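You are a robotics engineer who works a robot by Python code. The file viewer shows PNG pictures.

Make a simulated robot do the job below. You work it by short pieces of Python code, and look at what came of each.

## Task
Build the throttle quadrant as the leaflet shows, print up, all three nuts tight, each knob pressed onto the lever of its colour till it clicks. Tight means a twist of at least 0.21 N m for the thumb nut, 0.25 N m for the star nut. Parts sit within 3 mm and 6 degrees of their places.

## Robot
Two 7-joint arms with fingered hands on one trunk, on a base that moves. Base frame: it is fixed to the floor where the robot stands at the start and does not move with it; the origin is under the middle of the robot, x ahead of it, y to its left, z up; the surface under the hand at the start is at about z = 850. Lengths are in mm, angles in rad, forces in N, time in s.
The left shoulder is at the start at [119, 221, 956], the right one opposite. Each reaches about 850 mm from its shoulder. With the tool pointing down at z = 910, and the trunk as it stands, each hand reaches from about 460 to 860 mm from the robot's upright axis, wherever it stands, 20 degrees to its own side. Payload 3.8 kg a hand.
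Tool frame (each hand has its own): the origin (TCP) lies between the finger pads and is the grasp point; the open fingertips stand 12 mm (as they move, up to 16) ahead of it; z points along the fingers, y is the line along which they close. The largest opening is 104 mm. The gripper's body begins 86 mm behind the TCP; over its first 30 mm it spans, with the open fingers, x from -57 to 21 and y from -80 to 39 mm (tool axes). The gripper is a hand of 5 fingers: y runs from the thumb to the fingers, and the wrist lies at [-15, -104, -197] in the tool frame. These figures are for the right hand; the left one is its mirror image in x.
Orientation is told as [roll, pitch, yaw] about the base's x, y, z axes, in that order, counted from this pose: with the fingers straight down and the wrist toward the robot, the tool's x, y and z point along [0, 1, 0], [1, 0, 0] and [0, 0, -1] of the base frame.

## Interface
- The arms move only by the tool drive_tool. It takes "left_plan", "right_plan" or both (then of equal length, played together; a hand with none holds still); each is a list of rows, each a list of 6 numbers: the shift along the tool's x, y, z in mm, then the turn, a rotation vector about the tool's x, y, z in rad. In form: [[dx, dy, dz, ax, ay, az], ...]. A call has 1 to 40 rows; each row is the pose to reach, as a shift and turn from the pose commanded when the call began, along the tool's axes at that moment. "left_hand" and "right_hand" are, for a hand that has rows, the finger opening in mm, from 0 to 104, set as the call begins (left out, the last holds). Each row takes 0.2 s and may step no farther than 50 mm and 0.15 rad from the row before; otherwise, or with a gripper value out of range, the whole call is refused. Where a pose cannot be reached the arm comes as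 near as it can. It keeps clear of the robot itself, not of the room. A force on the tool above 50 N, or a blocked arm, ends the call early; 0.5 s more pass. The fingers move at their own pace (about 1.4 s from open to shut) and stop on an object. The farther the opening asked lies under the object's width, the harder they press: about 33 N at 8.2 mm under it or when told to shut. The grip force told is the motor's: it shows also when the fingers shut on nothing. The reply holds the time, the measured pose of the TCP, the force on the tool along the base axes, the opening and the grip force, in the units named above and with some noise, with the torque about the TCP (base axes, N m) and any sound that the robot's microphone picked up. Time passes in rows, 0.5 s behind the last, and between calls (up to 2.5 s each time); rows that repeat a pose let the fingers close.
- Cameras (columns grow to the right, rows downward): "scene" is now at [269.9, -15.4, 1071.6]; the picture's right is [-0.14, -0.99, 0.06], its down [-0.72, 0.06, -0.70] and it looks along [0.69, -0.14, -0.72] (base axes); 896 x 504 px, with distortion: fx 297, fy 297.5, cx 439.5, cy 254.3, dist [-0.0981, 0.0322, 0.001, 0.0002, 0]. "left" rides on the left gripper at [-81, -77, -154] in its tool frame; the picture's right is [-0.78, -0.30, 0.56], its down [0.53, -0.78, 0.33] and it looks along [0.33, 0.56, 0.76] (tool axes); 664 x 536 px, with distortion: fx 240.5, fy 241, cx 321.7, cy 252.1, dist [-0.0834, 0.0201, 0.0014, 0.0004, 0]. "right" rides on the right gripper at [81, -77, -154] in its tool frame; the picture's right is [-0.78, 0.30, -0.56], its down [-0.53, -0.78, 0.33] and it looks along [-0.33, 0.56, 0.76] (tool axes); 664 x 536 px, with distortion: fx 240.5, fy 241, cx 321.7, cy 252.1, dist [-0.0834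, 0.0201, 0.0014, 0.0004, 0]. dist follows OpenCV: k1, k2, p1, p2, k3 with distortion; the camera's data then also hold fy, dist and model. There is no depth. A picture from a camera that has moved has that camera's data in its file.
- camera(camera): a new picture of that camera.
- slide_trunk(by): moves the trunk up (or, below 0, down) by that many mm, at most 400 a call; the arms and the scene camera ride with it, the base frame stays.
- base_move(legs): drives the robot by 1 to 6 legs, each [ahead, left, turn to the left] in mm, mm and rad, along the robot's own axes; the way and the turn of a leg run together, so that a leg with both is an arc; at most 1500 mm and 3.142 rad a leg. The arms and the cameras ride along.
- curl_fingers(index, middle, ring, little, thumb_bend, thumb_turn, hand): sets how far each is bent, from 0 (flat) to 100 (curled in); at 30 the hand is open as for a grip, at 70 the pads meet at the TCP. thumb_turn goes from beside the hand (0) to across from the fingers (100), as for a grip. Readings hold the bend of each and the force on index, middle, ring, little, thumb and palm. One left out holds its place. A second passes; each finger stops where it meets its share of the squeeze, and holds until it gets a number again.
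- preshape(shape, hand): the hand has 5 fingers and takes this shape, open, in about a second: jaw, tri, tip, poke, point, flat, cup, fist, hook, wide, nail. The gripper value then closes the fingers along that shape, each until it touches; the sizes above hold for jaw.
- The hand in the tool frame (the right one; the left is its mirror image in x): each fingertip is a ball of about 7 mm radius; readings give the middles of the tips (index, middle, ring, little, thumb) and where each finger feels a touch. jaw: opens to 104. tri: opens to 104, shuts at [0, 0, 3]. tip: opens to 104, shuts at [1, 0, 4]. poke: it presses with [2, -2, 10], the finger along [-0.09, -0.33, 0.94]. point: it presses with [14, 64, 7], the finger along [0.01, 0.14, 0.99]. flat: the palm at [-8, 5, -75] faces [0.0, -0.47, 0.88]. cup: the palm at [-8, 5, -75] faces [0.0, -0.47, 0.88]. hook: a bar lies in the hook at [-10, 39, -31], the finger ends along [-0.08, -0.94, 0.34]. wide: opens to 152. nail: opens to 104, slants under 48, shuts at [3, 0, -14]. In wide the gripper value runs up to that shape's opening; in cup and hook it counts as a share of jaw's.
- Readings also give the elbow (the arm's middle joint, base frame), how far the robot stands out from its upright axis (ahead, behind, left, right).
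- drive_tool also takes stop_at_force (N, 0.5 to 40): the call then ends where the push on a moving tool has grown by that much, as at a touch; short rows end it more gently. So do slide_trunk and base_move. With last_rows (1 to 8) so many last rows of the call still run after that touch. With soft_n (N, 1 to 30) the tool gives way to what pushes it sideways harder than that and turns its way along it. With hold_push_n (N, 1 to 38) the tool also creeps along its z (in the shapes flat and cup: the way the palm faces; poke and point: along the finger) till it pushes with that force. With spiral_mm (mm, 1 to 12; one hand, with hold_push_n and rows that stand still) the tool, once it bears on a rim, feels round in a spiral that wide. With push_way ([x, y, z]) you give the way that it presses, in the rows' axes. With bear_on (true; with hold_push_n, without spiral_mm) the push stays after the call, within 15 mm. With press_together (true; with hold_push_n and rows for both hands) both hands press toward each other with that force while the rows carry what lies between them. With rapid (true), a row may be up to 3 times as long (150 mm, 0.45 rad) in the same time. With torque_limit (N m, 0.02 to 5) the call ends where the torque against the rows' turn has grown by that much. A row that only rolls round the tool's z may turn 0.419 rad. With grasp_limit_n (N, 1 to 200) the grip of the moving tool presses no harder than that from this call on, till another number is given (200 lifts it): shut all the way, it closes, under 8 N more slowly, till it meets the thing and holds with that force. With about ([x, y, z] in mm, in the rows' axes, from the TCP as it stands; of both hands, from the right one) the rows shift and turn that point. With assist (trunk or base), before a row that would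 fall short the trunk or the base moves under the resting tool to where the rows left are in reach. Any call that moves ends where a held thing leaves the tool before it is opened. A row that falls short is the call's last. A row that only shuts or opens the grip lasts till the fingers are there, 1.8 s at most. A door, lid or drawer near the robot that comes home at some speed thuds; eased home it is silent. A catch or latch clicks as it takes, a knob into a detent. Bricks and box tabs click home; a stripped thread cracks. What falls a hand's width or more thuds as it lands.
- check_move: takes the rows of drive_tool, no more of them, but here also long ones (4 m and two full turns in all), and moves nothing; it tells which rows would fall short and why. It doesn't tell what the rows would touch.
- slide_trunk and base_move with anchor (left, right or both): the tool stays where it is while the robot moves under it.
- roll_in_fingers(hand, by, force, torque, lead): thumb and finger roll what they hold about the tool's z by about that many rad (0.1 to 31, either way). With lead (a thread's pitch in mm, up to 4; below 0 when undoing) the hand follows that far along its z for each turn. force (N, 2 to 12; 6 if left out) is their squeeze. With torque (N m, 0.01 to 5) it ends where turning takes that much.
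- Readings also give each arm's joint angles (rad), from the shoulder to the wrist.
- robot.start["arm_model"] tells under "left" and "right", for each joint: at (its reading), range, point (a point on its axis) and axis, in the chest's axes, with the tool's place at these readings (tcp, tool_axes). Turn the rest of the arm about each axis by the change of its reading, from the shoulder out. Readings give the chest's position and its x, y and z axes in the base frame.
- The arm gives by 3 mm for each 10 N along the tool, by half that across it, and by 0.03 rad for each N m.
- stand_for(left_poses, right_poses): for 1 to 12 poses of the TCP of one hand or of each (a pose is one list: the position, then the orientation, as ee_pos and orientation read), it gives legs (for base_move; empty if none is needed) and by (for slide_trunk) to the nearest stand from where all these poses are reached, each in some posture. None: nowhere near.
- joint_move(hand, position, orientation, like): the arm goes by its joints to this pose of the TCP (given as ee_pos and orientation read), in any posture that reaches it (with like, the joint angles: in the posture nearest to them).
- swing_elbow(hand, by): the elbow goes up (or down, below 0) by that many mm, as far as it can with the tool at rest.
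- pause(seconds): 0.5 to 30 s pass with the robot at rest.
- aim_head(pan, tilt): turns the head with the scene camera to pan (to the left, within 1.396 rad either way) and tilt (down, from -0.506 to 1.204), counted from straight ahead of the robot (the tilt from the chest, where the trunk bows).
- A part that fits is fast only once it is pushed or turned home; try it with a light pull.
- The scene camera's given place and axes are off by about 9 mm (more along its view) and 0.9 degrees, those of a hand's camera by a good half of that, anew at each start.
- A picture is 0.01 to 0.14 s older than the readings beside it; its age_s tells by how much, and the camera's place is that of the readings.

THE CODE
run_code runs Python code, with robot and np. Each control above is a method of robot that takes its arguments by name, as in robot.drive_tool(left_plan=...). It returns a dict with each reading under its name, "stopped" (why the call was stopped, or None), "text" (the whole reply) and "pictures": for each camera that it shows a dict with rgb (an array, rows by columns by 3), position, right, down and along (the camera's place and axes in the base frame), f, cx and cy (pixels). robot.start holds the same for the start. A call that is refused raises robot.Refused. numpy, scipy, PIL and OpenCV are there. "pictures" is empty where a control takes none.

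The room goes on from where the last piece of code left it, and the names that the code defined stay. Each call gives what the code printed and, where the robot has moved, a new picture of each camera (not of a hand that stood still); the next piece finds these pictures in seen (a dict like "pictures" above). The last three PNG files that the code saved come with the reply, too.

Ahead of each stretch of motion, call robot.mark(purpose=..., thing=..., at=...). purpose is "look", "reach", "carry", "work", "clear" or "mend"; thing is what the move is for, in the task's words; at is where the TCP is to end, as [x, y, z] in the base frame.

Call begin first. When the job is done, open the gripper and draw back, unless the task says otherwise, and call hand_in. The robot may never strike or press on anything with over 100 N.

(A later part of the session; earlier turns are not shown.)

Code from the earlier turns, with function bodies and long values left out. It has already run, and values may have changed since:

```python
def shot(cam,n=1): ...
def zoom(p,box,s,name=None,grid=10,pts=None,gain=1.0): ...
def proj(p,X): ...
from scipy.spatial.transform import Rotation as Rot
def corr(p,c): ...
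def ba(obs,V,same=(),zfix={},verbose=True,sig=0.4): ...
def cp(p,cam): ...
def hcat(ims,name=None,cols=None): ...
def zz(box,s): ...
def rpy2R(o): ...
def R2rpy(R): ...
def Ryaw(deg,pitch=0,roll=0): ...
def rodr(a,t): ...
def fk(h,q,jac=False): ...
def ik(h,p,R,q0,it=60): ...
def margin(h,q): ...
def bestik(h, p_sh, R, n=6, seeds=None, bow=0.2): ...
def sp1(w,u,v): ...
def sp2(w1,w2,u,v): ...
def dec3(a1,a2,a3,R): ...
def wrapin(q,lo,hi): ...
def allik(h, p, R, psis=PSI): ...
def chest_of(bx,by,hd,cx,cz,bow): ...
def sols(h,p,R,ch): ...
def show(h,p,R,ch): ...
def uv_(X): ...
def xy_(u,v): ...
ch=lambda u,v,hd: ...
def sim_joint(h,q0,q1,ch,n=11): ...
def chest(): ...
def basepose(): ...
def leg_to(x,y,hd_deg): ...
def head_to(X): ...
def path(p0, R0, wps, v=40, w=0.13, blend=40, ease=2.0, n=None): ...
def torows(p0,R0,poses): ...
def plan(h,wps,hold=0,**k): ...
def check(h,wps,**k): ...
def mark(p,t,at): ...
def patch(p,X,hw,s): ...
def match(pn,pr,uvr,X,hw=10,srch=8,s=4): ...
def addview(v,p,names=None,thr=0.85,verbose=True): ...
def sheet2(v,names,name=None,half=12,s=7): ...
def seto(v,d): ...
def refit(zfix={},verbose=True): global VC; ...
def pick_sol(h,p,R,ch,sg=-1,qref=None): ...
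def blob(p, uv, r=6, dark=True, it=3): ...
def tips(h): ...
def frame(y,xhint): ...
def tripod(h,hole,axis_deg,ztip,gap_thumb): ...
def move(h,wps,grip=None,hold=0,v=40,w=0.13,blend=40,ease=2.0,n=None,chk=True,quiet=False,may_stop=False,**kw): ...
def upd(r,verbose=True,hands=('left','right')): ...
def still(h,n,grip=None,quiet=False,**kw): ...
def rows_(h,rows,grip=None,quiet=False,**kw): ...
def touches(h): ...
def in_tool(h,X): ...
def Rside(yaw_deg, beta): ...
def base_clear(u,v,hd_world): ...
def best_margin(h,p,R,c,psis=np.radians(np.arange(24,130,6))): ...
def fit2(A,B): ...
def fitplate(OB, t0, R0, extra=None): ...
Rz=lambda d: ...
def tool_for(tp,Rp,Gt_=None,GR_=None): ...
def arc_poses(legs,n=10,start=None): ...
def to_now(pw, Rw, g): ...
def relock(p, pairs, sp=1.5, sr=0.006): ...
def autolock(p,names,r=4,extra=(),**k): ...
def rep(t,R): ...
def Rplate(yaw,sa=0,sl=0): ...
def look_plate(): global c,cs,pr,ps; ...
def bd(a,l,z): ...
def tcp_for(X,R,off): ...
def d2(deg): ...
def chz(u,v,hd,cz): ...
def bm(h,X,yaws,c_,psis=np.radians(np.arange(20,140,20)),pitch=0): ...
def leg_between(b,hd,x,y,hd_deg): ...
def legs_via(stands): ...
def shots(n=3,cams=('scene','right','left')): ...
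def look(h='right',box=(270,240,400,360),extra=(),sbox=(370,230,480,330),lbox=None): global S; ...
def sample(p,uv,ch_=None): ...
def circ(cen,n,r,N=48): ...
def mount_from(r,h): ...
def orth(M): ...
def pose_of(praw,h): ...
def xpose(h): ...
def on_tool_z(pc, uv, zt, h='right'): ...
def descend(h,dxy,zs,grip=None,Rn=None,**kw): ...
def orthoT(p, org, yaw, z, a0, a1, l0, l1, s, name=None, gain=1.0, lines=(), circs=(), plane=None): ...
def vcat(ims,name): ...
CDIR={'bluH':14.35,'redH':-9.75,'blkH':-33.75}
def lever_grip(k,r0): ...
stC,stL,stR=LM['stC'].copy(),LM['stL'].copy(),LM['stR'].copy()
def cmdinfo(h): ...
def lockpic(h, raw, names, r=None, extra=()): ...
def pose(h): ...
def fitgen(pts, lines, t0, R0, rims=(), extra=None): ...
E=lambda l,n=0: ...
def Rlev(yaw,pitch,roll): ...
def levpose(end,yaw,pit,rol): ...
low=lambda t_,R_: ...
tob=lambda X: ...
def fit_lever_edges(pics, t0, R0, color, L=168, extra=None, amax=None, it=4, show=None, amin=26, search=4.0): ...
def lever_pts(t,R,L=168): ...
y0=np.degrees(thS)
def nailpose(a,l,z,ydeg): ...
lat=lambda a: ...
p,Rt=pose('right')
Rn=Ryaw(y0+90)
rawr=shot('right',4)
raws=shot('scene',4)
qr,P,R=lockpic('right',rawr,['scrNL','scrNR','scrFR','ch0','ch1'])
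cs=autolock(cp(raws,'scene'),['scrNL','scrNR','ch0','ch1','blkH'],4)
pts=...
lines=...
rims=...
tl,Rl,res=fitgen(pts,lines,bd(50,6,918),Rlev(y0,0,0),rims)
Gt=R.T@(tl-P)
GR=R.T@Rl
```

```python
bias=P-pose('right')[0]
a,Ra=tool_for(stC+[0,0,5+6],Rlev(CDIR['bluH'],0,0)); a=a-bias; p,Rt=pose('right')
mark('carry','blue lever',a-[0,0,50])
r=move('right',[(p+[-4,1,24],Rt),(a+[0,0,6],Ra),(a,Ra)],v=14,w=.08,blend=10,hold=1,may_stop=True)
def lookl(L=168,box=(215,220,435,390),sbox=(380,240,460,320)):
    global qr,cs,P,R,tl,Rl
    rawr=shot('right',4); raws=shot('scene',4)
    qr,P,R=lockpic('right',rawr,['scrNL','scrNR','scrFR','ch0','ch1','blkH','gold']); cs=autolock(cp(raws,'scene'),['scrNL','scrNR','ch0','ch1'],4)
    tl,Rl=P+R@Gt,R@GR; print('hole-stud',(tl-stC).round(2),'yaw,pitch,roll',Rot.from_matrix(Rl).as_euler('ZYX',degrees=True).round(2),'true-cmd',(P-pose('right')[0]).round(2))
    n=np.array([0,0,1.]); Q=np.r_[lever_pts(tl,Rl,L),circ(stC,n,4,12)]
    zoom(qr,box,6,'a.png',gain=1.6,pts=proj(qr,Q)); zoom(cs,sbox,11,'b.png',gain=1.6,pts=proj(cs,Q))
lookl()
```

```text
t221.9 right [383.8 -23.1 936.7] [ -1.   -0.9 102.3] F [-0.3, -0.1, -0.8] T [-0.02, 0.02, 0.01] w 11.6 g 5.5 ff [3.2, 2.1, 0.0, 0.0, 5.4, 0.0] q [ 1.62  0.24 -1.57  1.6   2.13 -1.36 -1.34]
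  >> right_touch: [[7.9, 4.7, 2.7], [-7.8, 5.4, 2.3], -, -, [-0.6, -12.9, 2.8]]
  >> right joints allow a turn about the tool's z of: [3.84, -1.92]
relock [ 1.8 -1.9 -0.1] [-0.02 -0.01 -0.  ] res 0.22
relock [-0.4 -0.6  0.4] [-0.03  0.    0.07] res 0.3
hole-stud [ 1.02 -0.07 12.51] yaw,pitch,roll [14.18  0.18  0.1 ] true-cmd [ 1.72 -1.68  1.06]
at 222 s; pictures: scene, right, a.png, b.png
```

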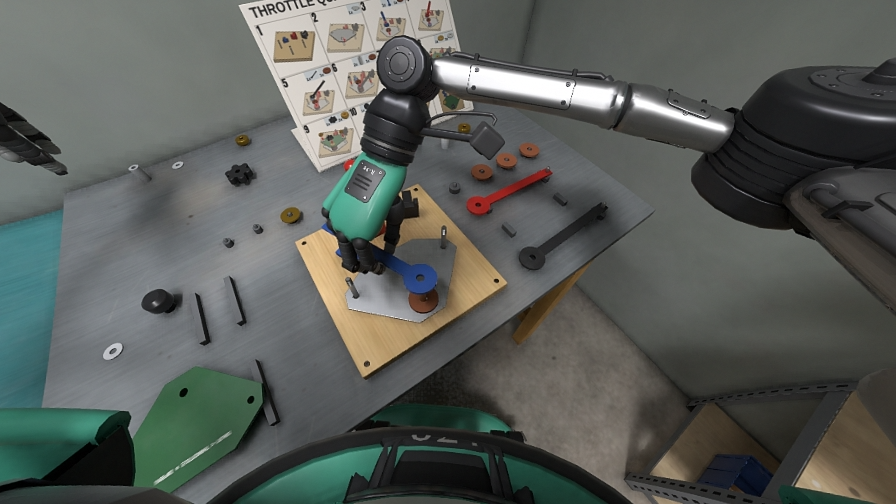

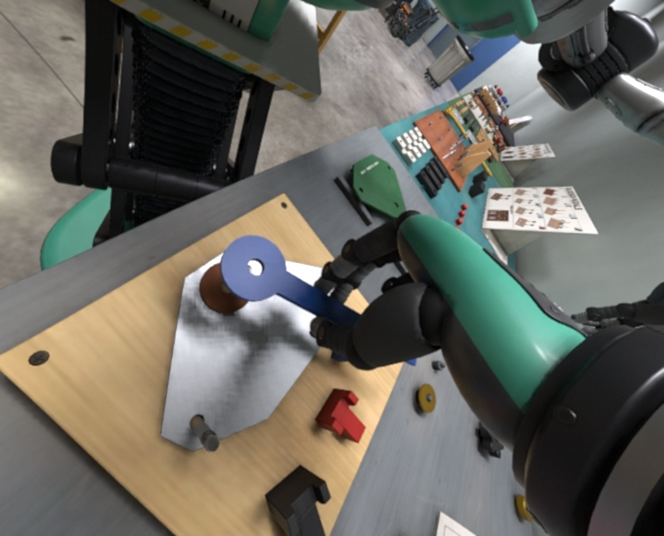

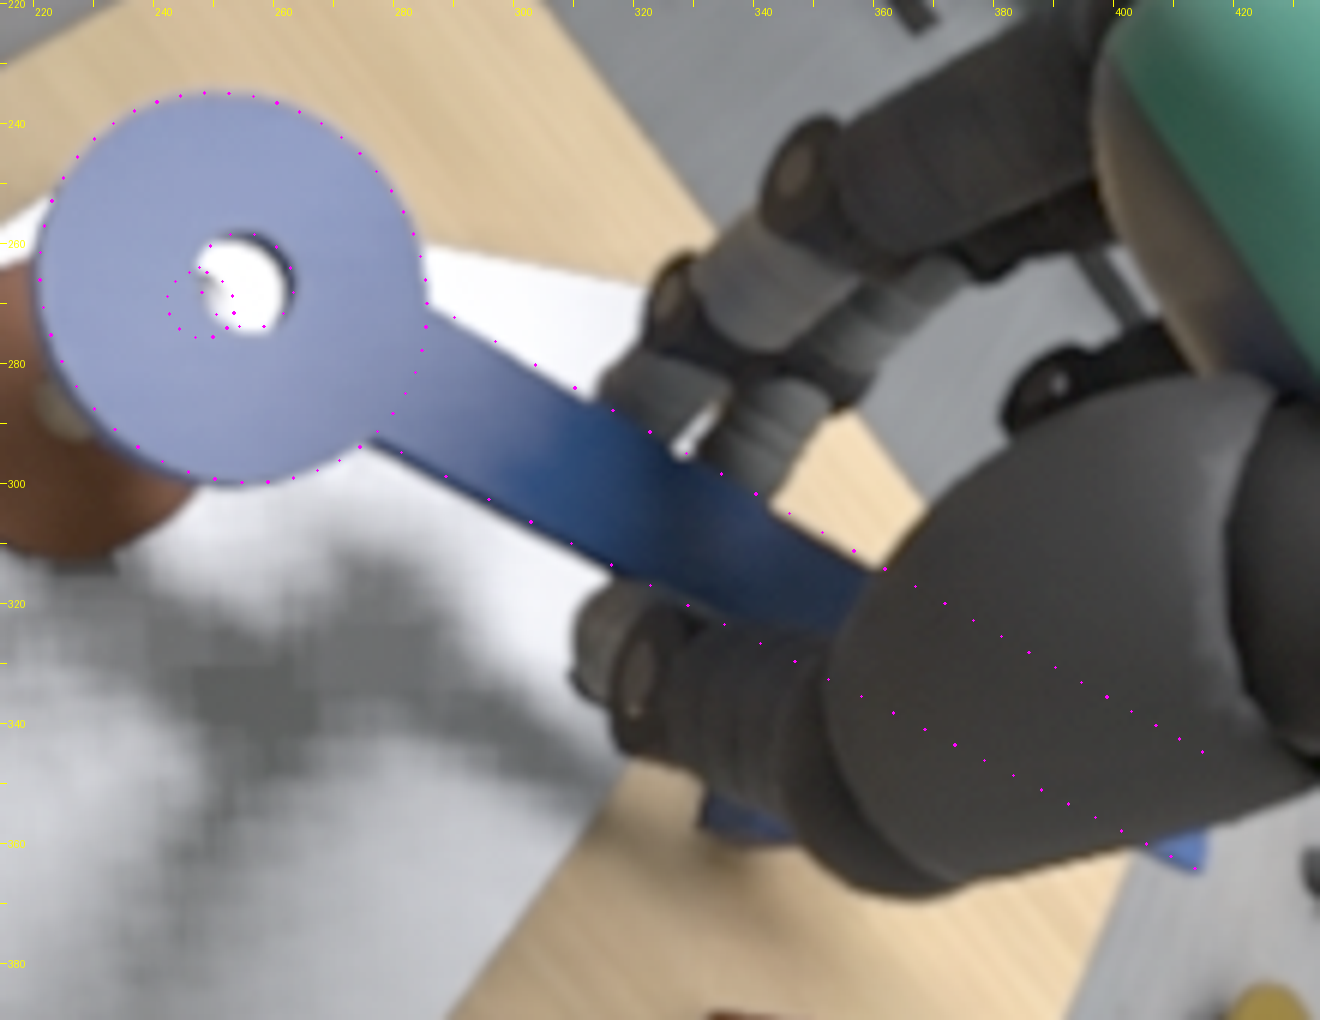

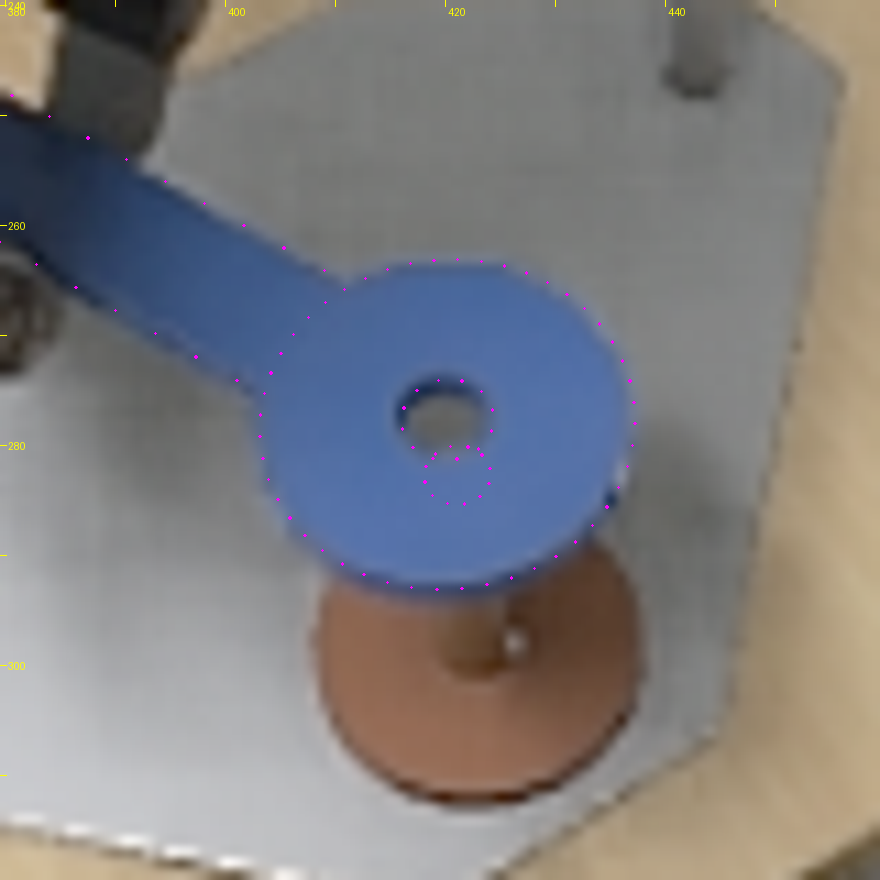

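```python
r=descend('right',(-1.3,-0.1),[1,4,7,9,11,13,14])
lookl()
```

```text
t223.6 right [383.9 -24.2 923.4] [ -1.   -0.9 102.2] F [0.4, 0.1, -0.3] T [0.0, -0.03, 0.01] w 11.6 g 5.2 ff [3.3, 2.2, 0.0, 0.0, 5.3, 0.1] q [ 1.6   0.24 -1.58  1.6   2.11 -1.35 -1.36]
  >> right_touch: [[8.7, 4.5, 3.7], [-8.3, 4.7, 2.6], -, -, [0.5, -13.1, 2.7]]
  >> right joints allow a turn about the tool's z of: [3.84, -1.92]
relock [ 2.1 -1.6 -0.5] [-0.02 -0.01 -0.01] res 0.27
relock [-0.4 -0.6  0.4] [-0.03 -0.    0.07] res 0.35
hole-stud [-0.23 -1.57 -1.87] yaw,pitch,roll [14.11  0.2   0.19] true-cmd [ 1.95 -3.21  0.67]
at 224 s; pictures: scene, right, a.png, b.png
```

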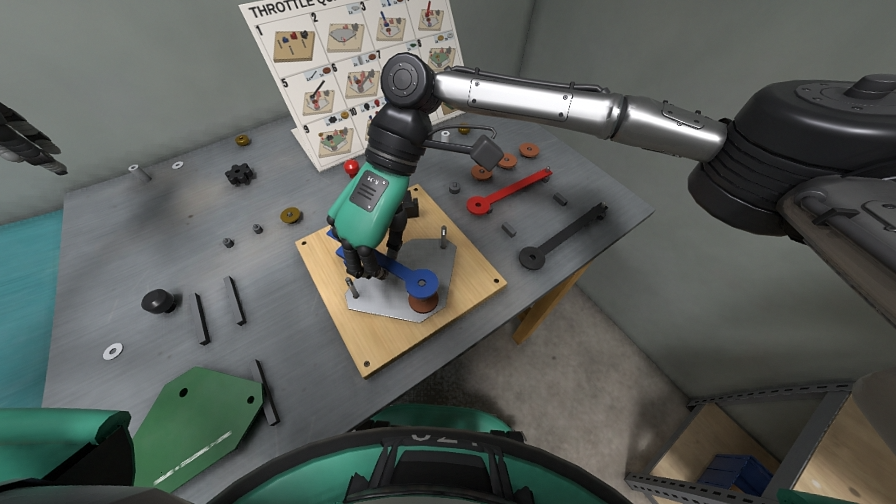

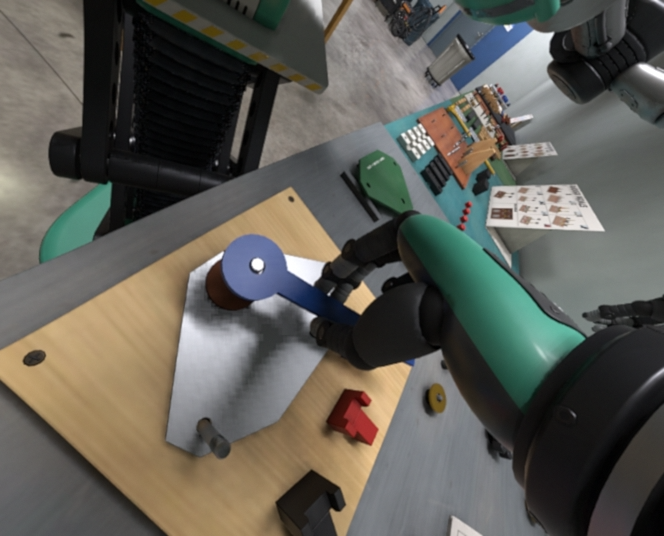

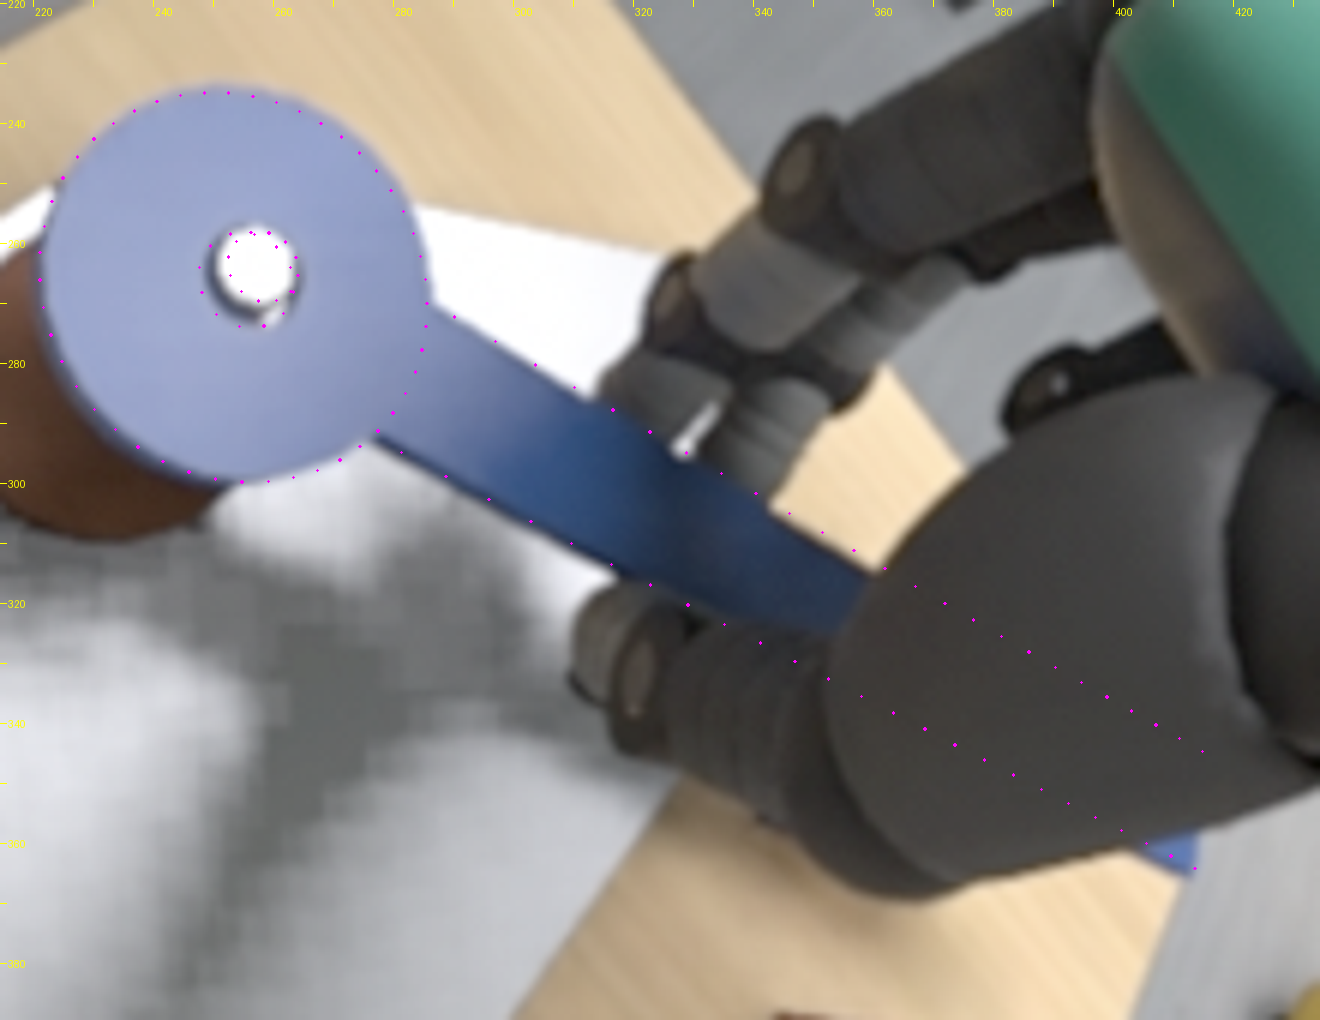

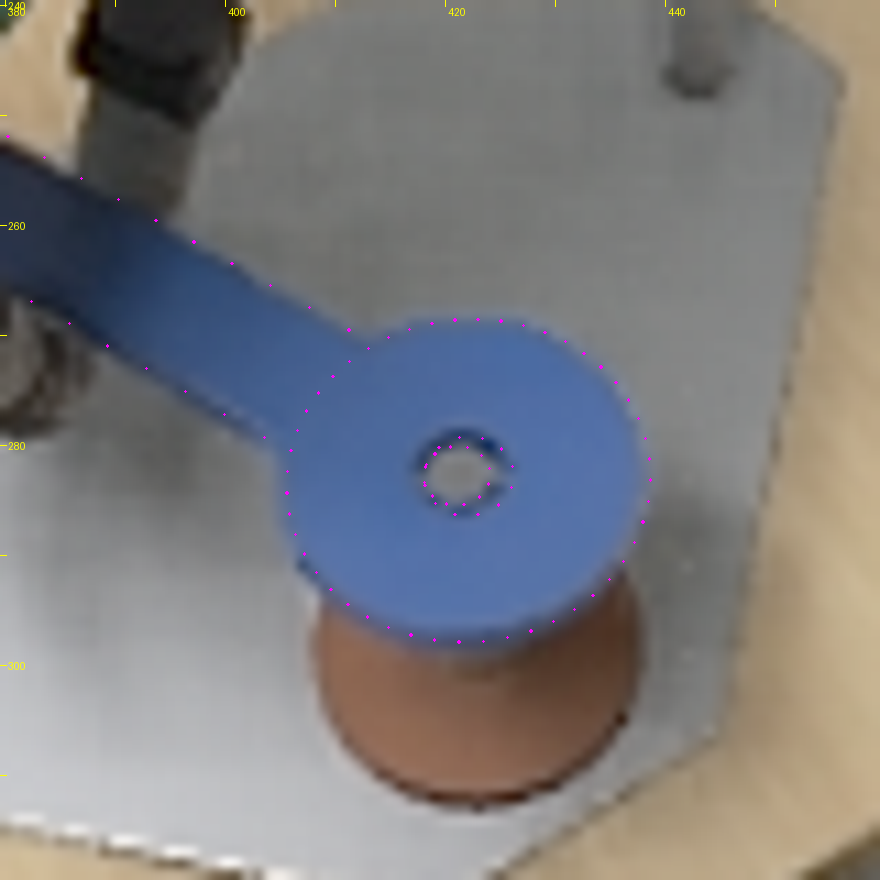

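```python
p,Rt=pose('right'); D=P[2]-887.3
r=descend('right',(0.0,1.6),[0.5,3]+list(np.linspace(6.5,D,9)),Rn=Rz(0.25)@Rt,stop_at_force=2.5)
lookl(sbox=(320,220,460,330))
```

```text
t226.3 right [381.9 -22.8 888.4] [ -0.9  -0.9 102.6] F [-0.2, -0.1, 0.2] T [0.0, -0.01, -0.02] w 5.5 g 2.5 ff [0.0, 0.2, 0.1, 0.1, 0.4, 0.0] q [ 1.55  0.23 -1.63  1.57  2.08 -1.31 -1.4 ]
  >> right_touch: [-, -, -, -, [1.9, -7.5, -8.3]]
  >> right joints allow a turn about the tool's z of: [3.84, -1.92]
relock [ 1.4 -0.8 -0.6] [-0.01 -0.01 -0.01] res 0.18
relock [-0.3 -0.5  0.4] [-0.03  0.01  0.03] res 0.22
hole-stud [ -0.02   1.31 -39.31] yaw,pitch,roll [14.58  0.25  0.18] true-cmd [ 1.99 -1.38  0.07]
at 226 s; pictures: scene, right, a.png, b.png
```

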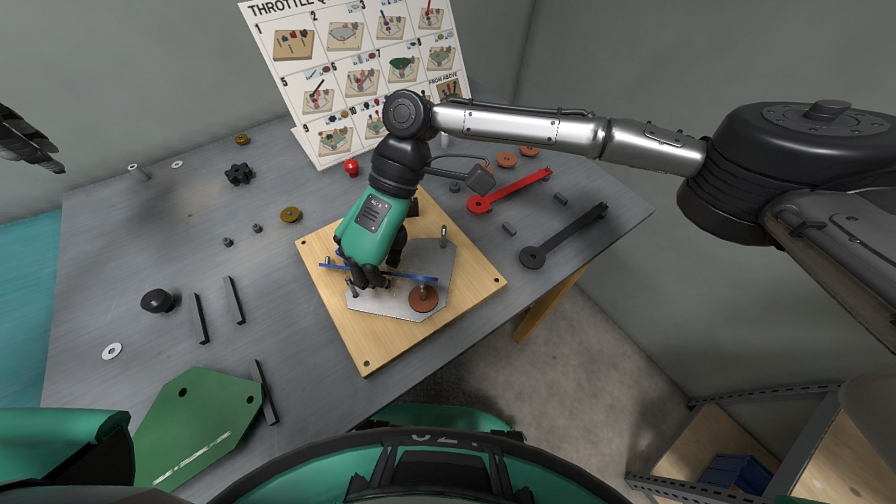

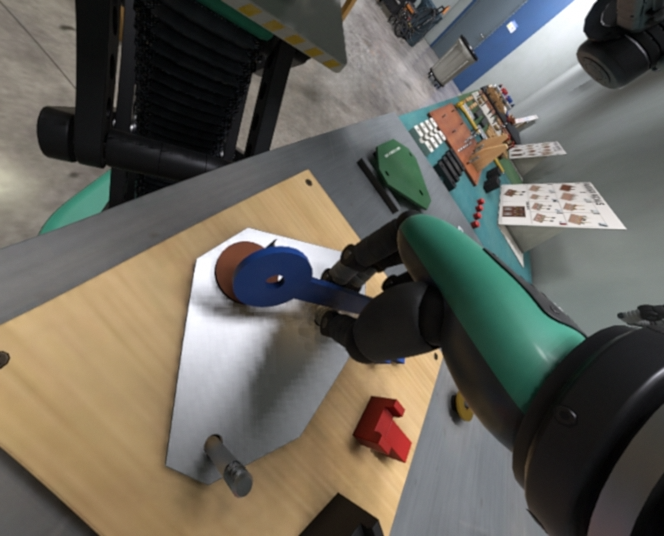

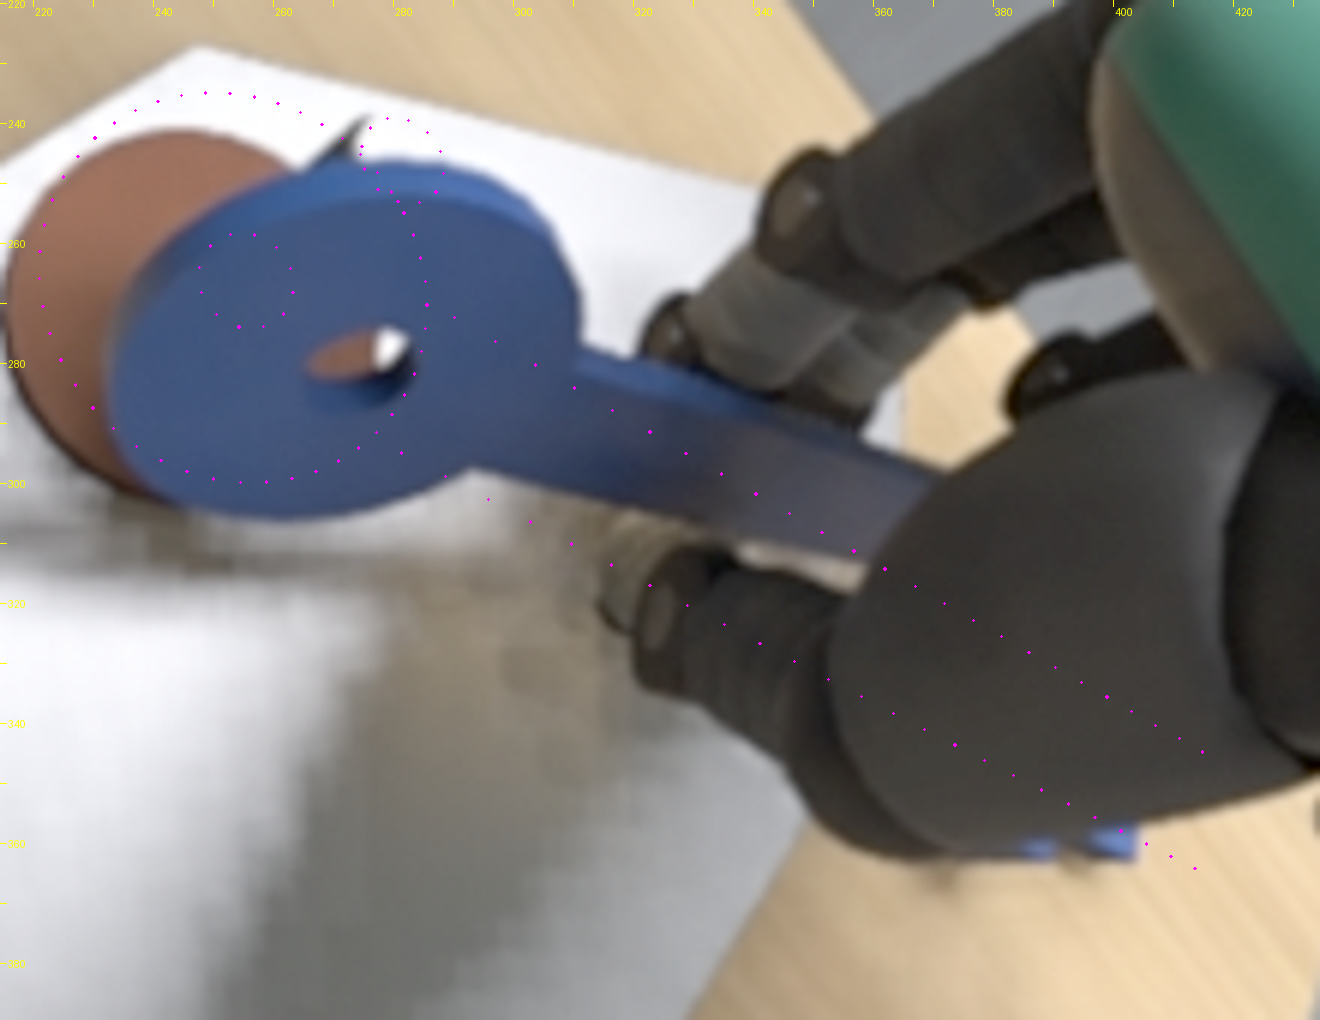

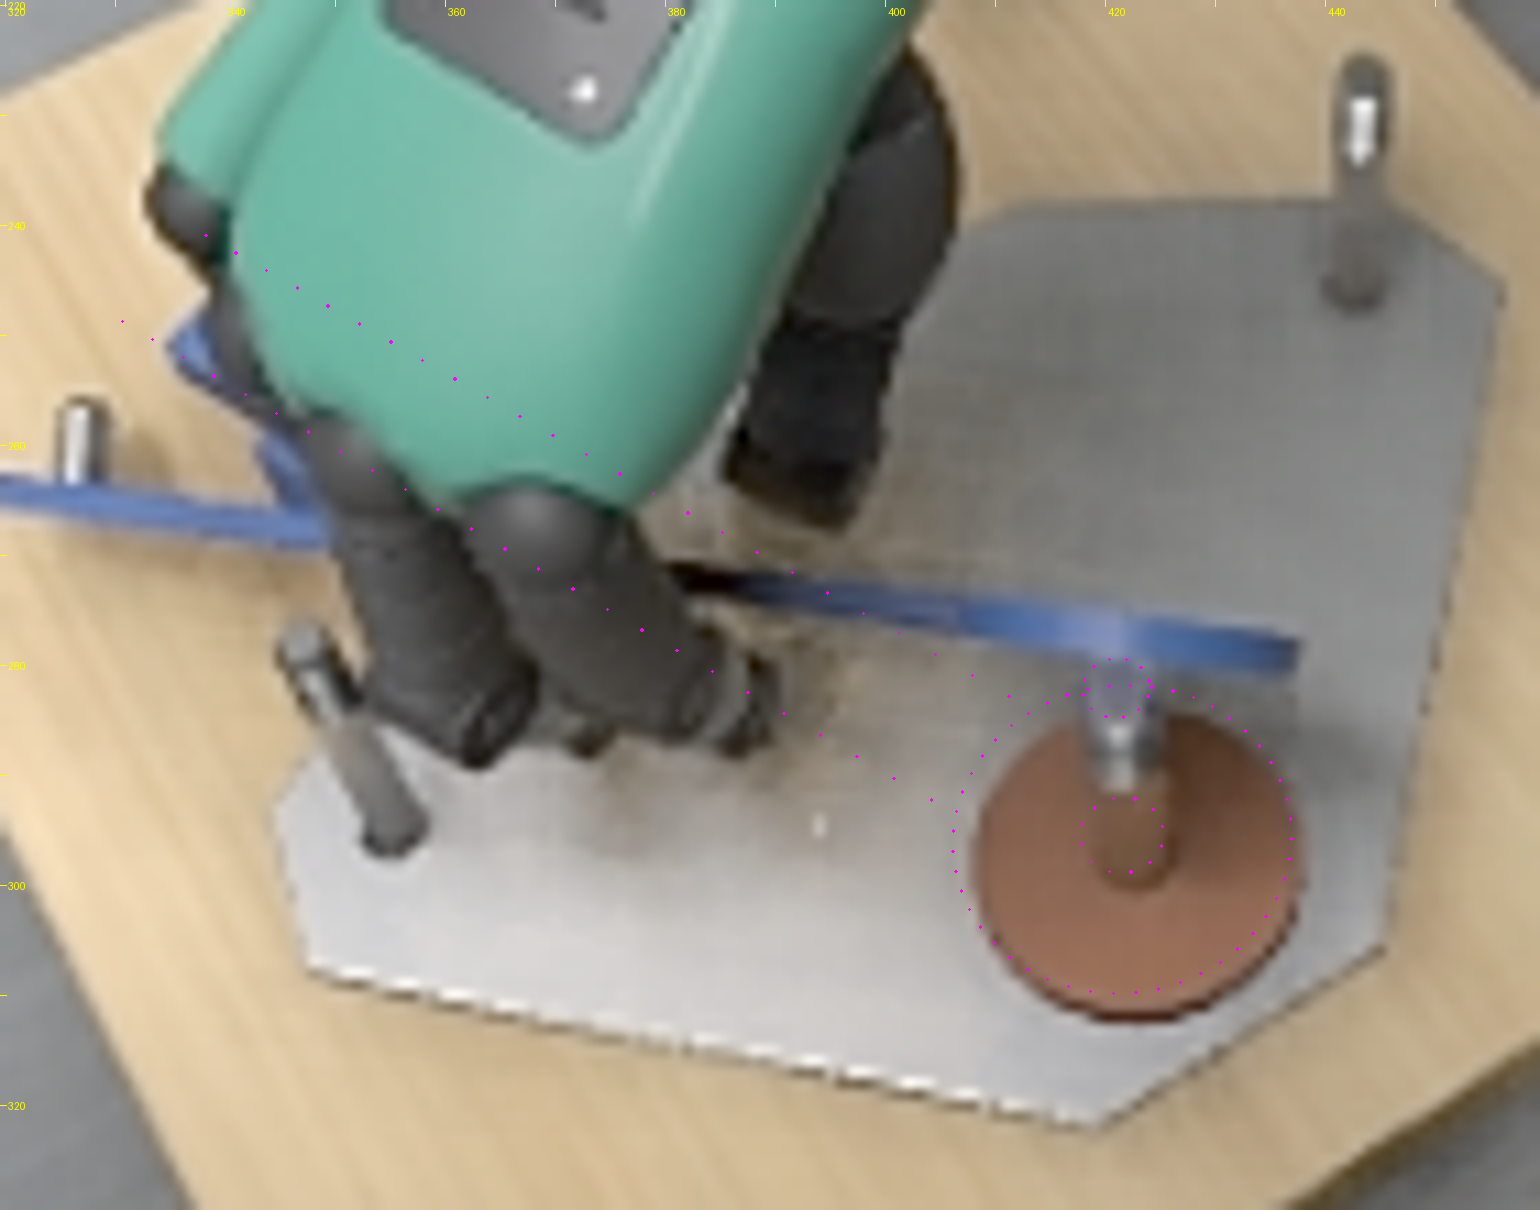

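```python
pts=[(qr,(0,0,0),(274.3,281.3),1.),(qr,(20.1,-9,0),(293,297.5),.7),(qr,(20.1,9,-5),(311.5,276.8),.5),(cs,(160,0,11),(327,257.3),.5),(cs,(160,0,0),(326.5,263.5),.5)]
lines=[(qr,*E(-9),(358,313),1),(qr,*E(-9),(325,305.5),1),(qr,*E(9,-5),(372,297.5),1),(qr,*E(9,-5),(330,281.5),1),(cs,*E(9,0),(322,263),1),(cs,*E(9,-5),(322,266),1),(cs,*E(9,0),(345,265.8),1),(cs,*E(9,0),(395,273),1),(cs,*E(9,-5),(395,275.8),1)]
rims=[(qr,(0,0,0),22,uv,.8) for uv in((262,306),(232.3,284),(285,252),(311,275),(241,300),(250,258))]+[(qr,(0,0,-5),22,(283,246),.8)]
tl,Rl,res=fitgen(pts,lines,bd(0,-5,925),Rlev(25,15,65),rims)
print(tob(tl),Rot.from_matrix(Rl).as_euler('ZYX',degrees=True),res.round(1))
print('end corners',[tob(tl+Rl@[168,l,n]).round(1) for l in(9,-9) for n in(0,-5)])
print('hub lowest',circ(tl-2.5*Rl[:,2],Rl[:,2],22)[:,2].min(),'stud top in lever',((stC-tl)@Rl).round(1),'stud L',((stL-tl)@Rl).round(1))
print('tips in lever',((P+cmdinfo('right')[2]@R.T-tl)@Rl).round(1)); print(cmdinfo('right')[2].round(1))
print('in tool',R.T@(tl-P),R.T@(tl+Rl@[61,0,0]-P),R.T@(tl+Rl@[168,0,0]-P))
zoom(qr,(215,220,435,390),5,'a.png',gain=1.6,pts=proj(qr,lever_pts(tl,Rl))); zoom(cs,(300,220,460,330),8,'b.png',gain=1.6,pts=proj(cs,lever_pts(tl,Rl)))
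```

```text
[ 12.82  -9.   912.48] [31.81 11.33 63.17] [ 0.1  0.1 -0.4  0.4 -1.4 -1.5  0.4 -0.3  0.   0.  -1.  -0.5  1.2  0.1 -0.2  0.1  0.1 -0.4  0.4  0.6  0.1  0.1 -0.8  0.2  1.3 -0.3]
end corners [array([134.8, 104.1, 887.3]), array([131.5, 107.1, 885.1]), array([137.8,  95.9, 871.6]), array([134.5,  99. , 869.4])]
hub lowest 891.6400391506012 stud top in lever [-6.1 17.8 -8.1] stud L [ 91.1  41.7 -16.5]
tips in lever [[ 54.  -14.1 -13.2]
 [ 70.6 -12.1  -9.1]
 [ 67.6  37.6  35.6]
 [ 76.   42.7  43.1]
 [ 56.9 -19.5   0.8]]
[[  8.    3.1   2.9]
 [ -9.    6.1   2.9]
 [-25.   -6.2 -60.8]
 [-35.9  -6.9 -66.9]
 [  0.   -9.9   1.9]]
in tool [ 52.19 -17.81 -26.98] [ -4.05   1.75 -13.72] [-102.7    36.05    9.53]
at 226 s; pictures: a.png, b.png
```

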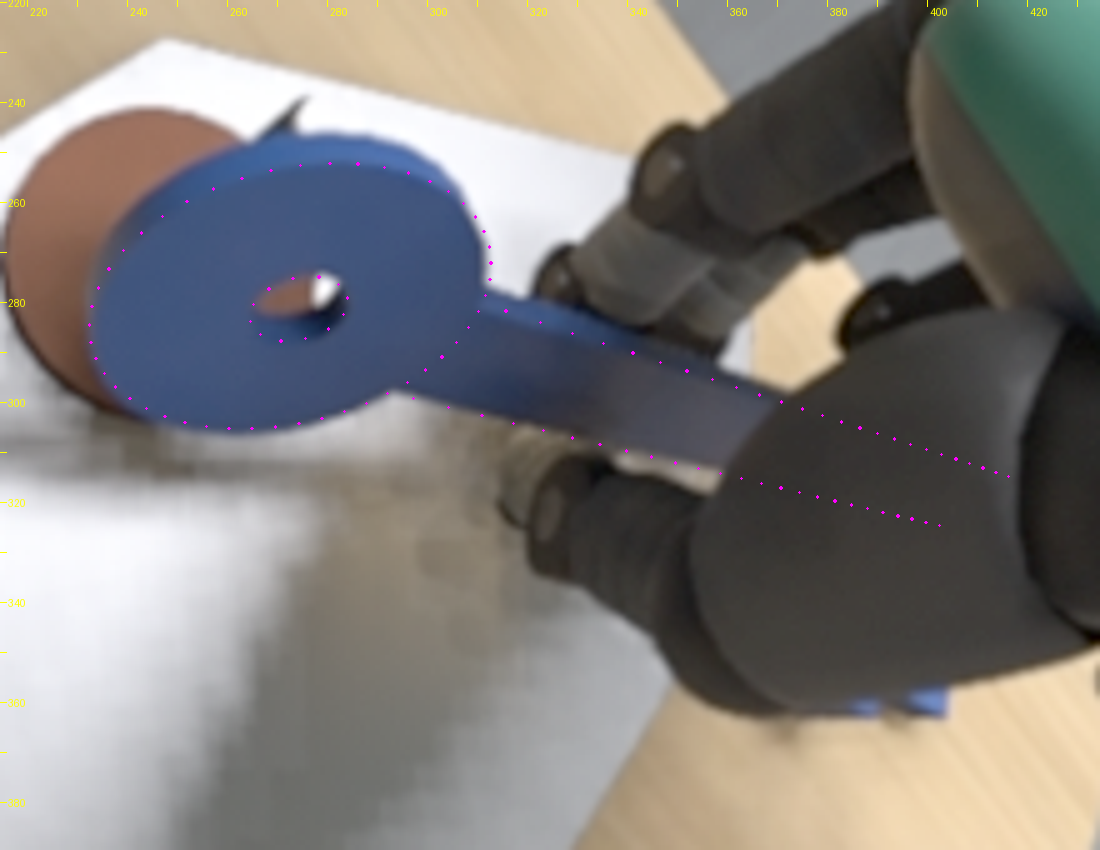

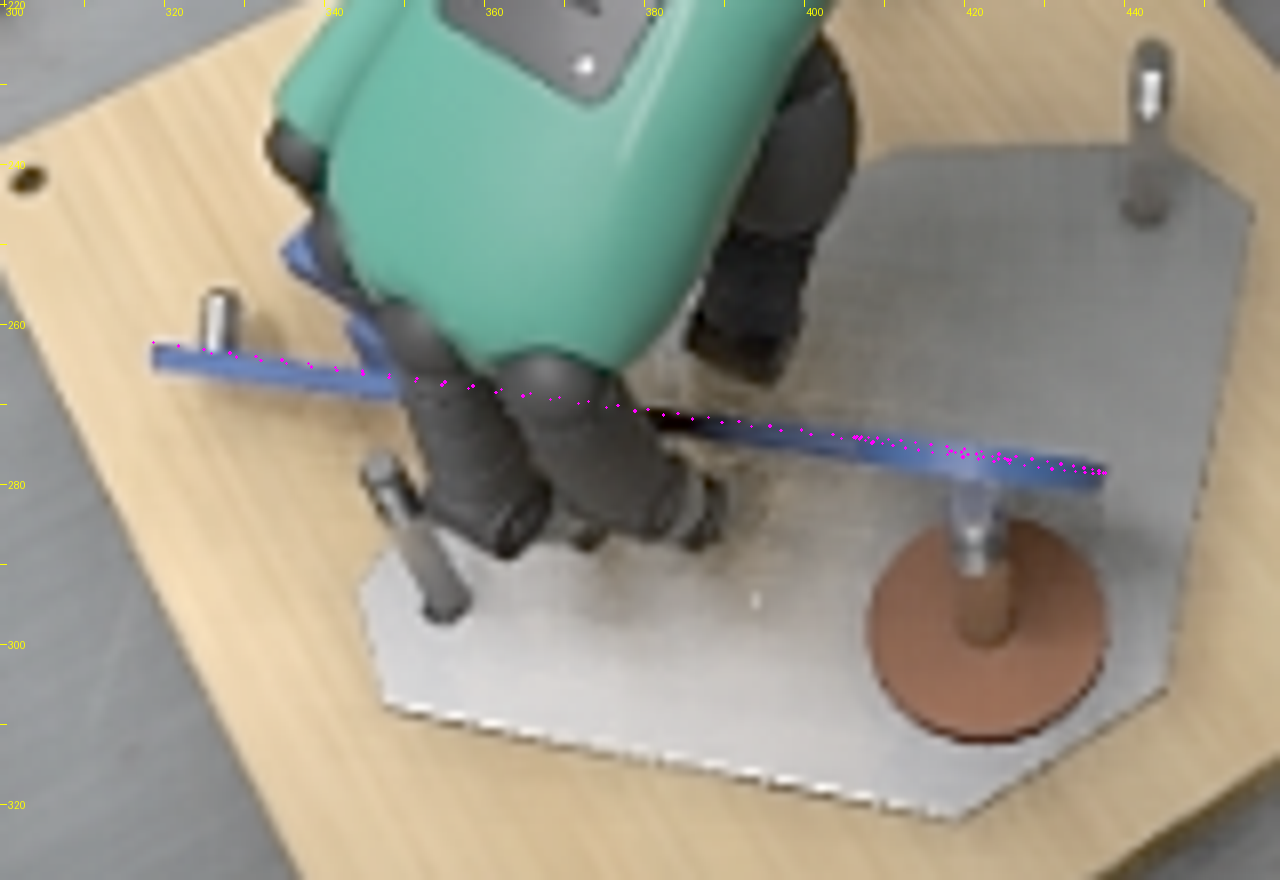

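```python
p,Rt=pose('right'); e=d2(31.8)
tg=p+[0,0,24]+e*14
mark('mend','blue lever',tg)
r=move('right',[(p+[0,0,8]+e*3,Rt),(tg,Rt)],v=5,blend=4,hold=1,may_stop=True)
def look2(box=(215,220,435,390),sbox=(300,220,460,330),s=8):
    global qr,cs,P,R
    rawr=shot('right',4); raws=shot('scene',4)
    qr,P,R=lockpic('right',rawr,['scrNL','scrNR','scrFR','ch0','ch1','blkH','gold']); cs=autolock(cp(raws,'scene'),['scrNL','scrNR','ch0','ch1'],4)
    zoom(qr,box,6,'a.png',gain=1.6); zoom(cs,sbox,s,'b.png',gain=1.6)
look2()
```

```text
t228.1 right [392.3 -15.1 910.4] [ -0.9  -0.9 102.6] F [0.3, -0.3, -0.2] T [0.02, 0.03, 0.0] w 5.2 g 2.6 ff [0.1, 0.2, 0.1, 0.0, 0.5, 0.0] q [ 1.58  0.19 -1.59  1.54  2.1  -1.34 -1.37]
  >> right_touch: [-, -, -, -, [0.4, -6.0, -8.8]]
  >> right joints allow a turn about the tool's z of: [3.84, -1.92]
relock [ 1.7 -1.5 -1.6] [-0.02 -0.01 -0.02] res 0.36
relock [-0.3 -0.4  0.5] [-0.03  0.01  0.03] res 0.2
at 228 s; pictures: scene, right, a.png, b.png
```

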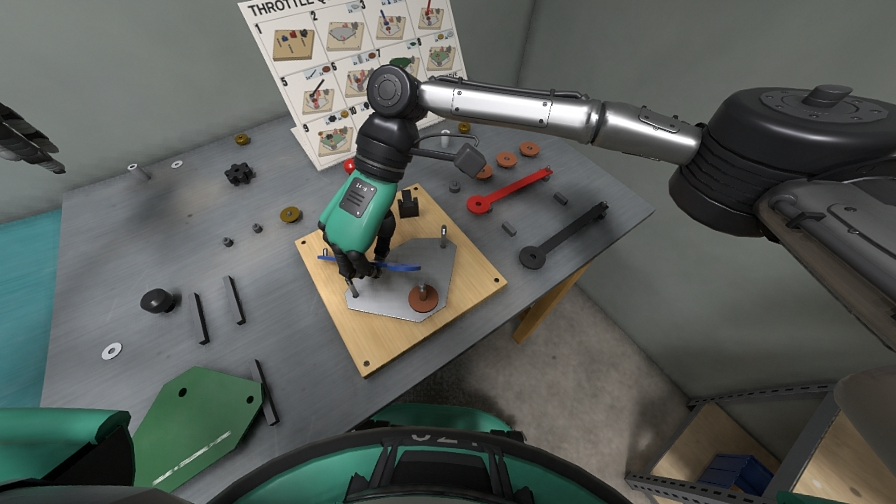

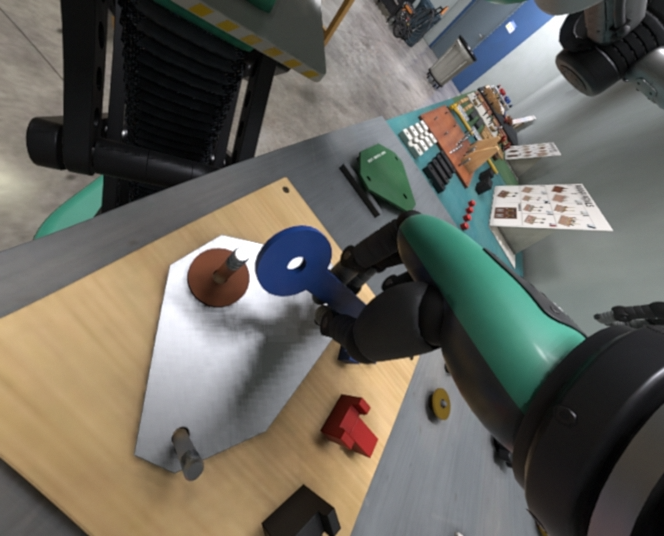

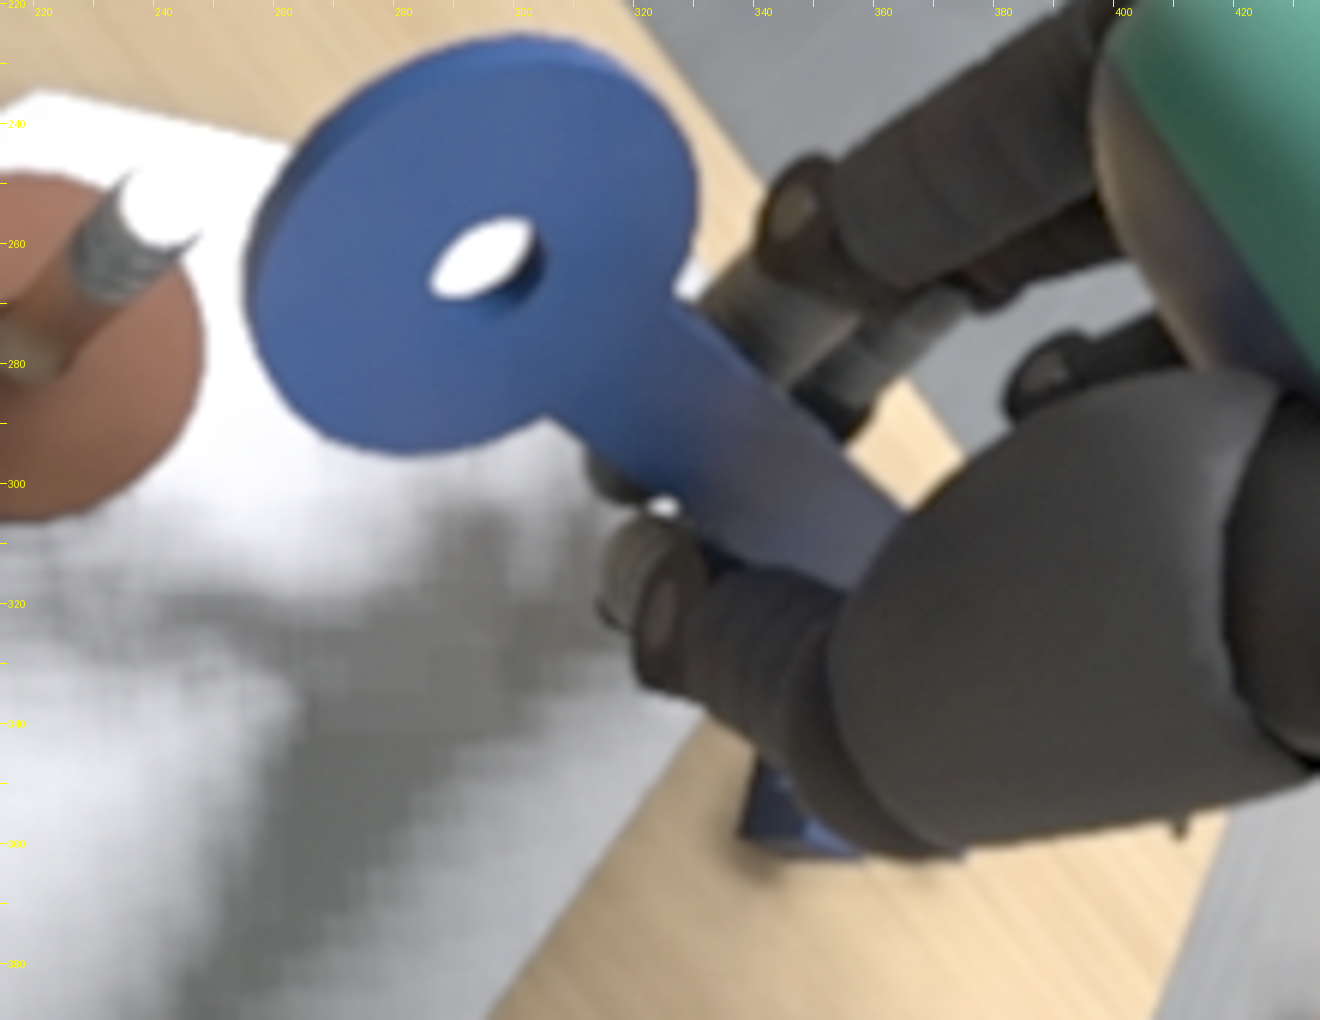

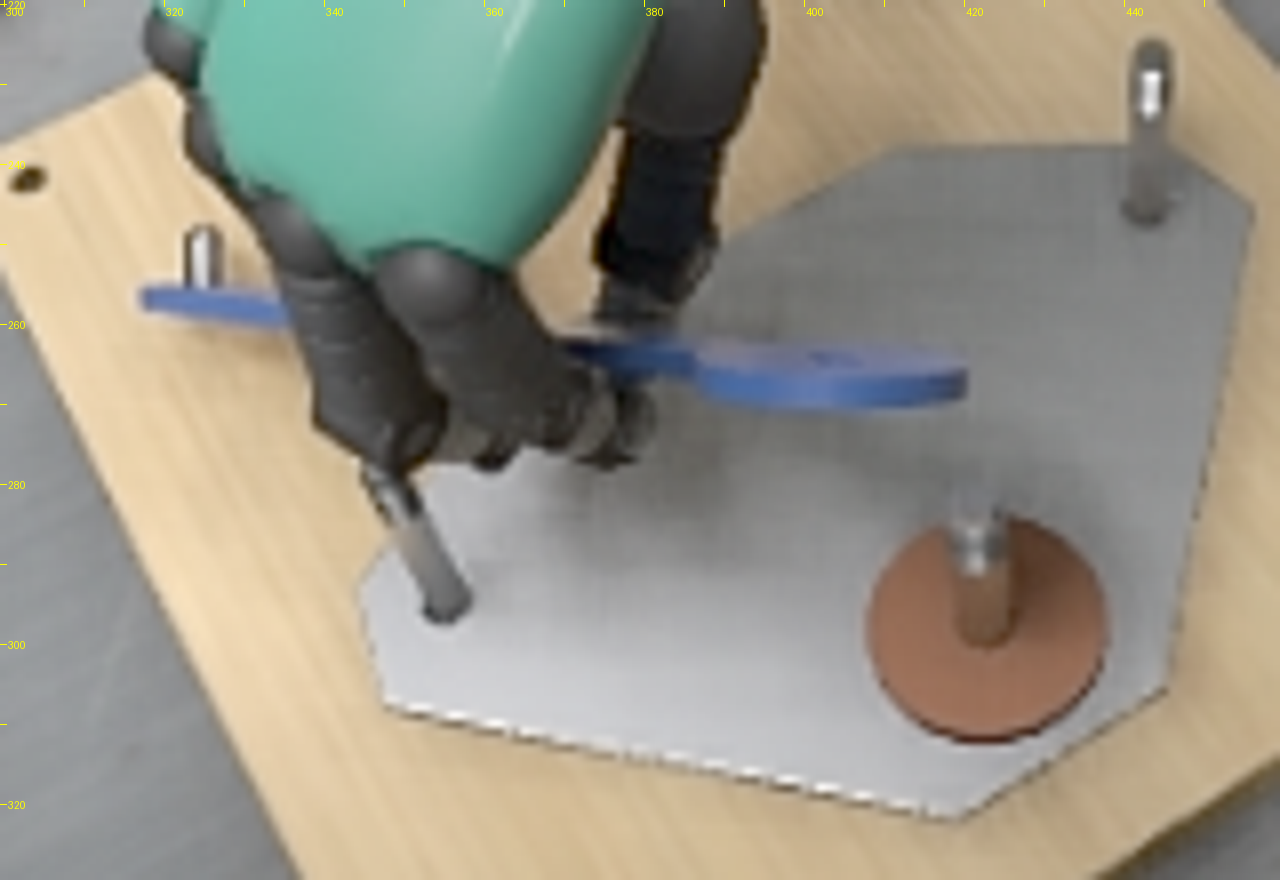

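```python
s=robot.camera(camera='scene'); r=robot.camera(camera='right')
from PIL import Image
Image.fromarray(s['pictures']['scene']['rgb']).save('s.png')
Image.fromarray(r['pictures']['right']['rgb']).save('r.png')
print(r['text'])
```

```text
taken
at 228 s; pictures: s.png, r.png
```

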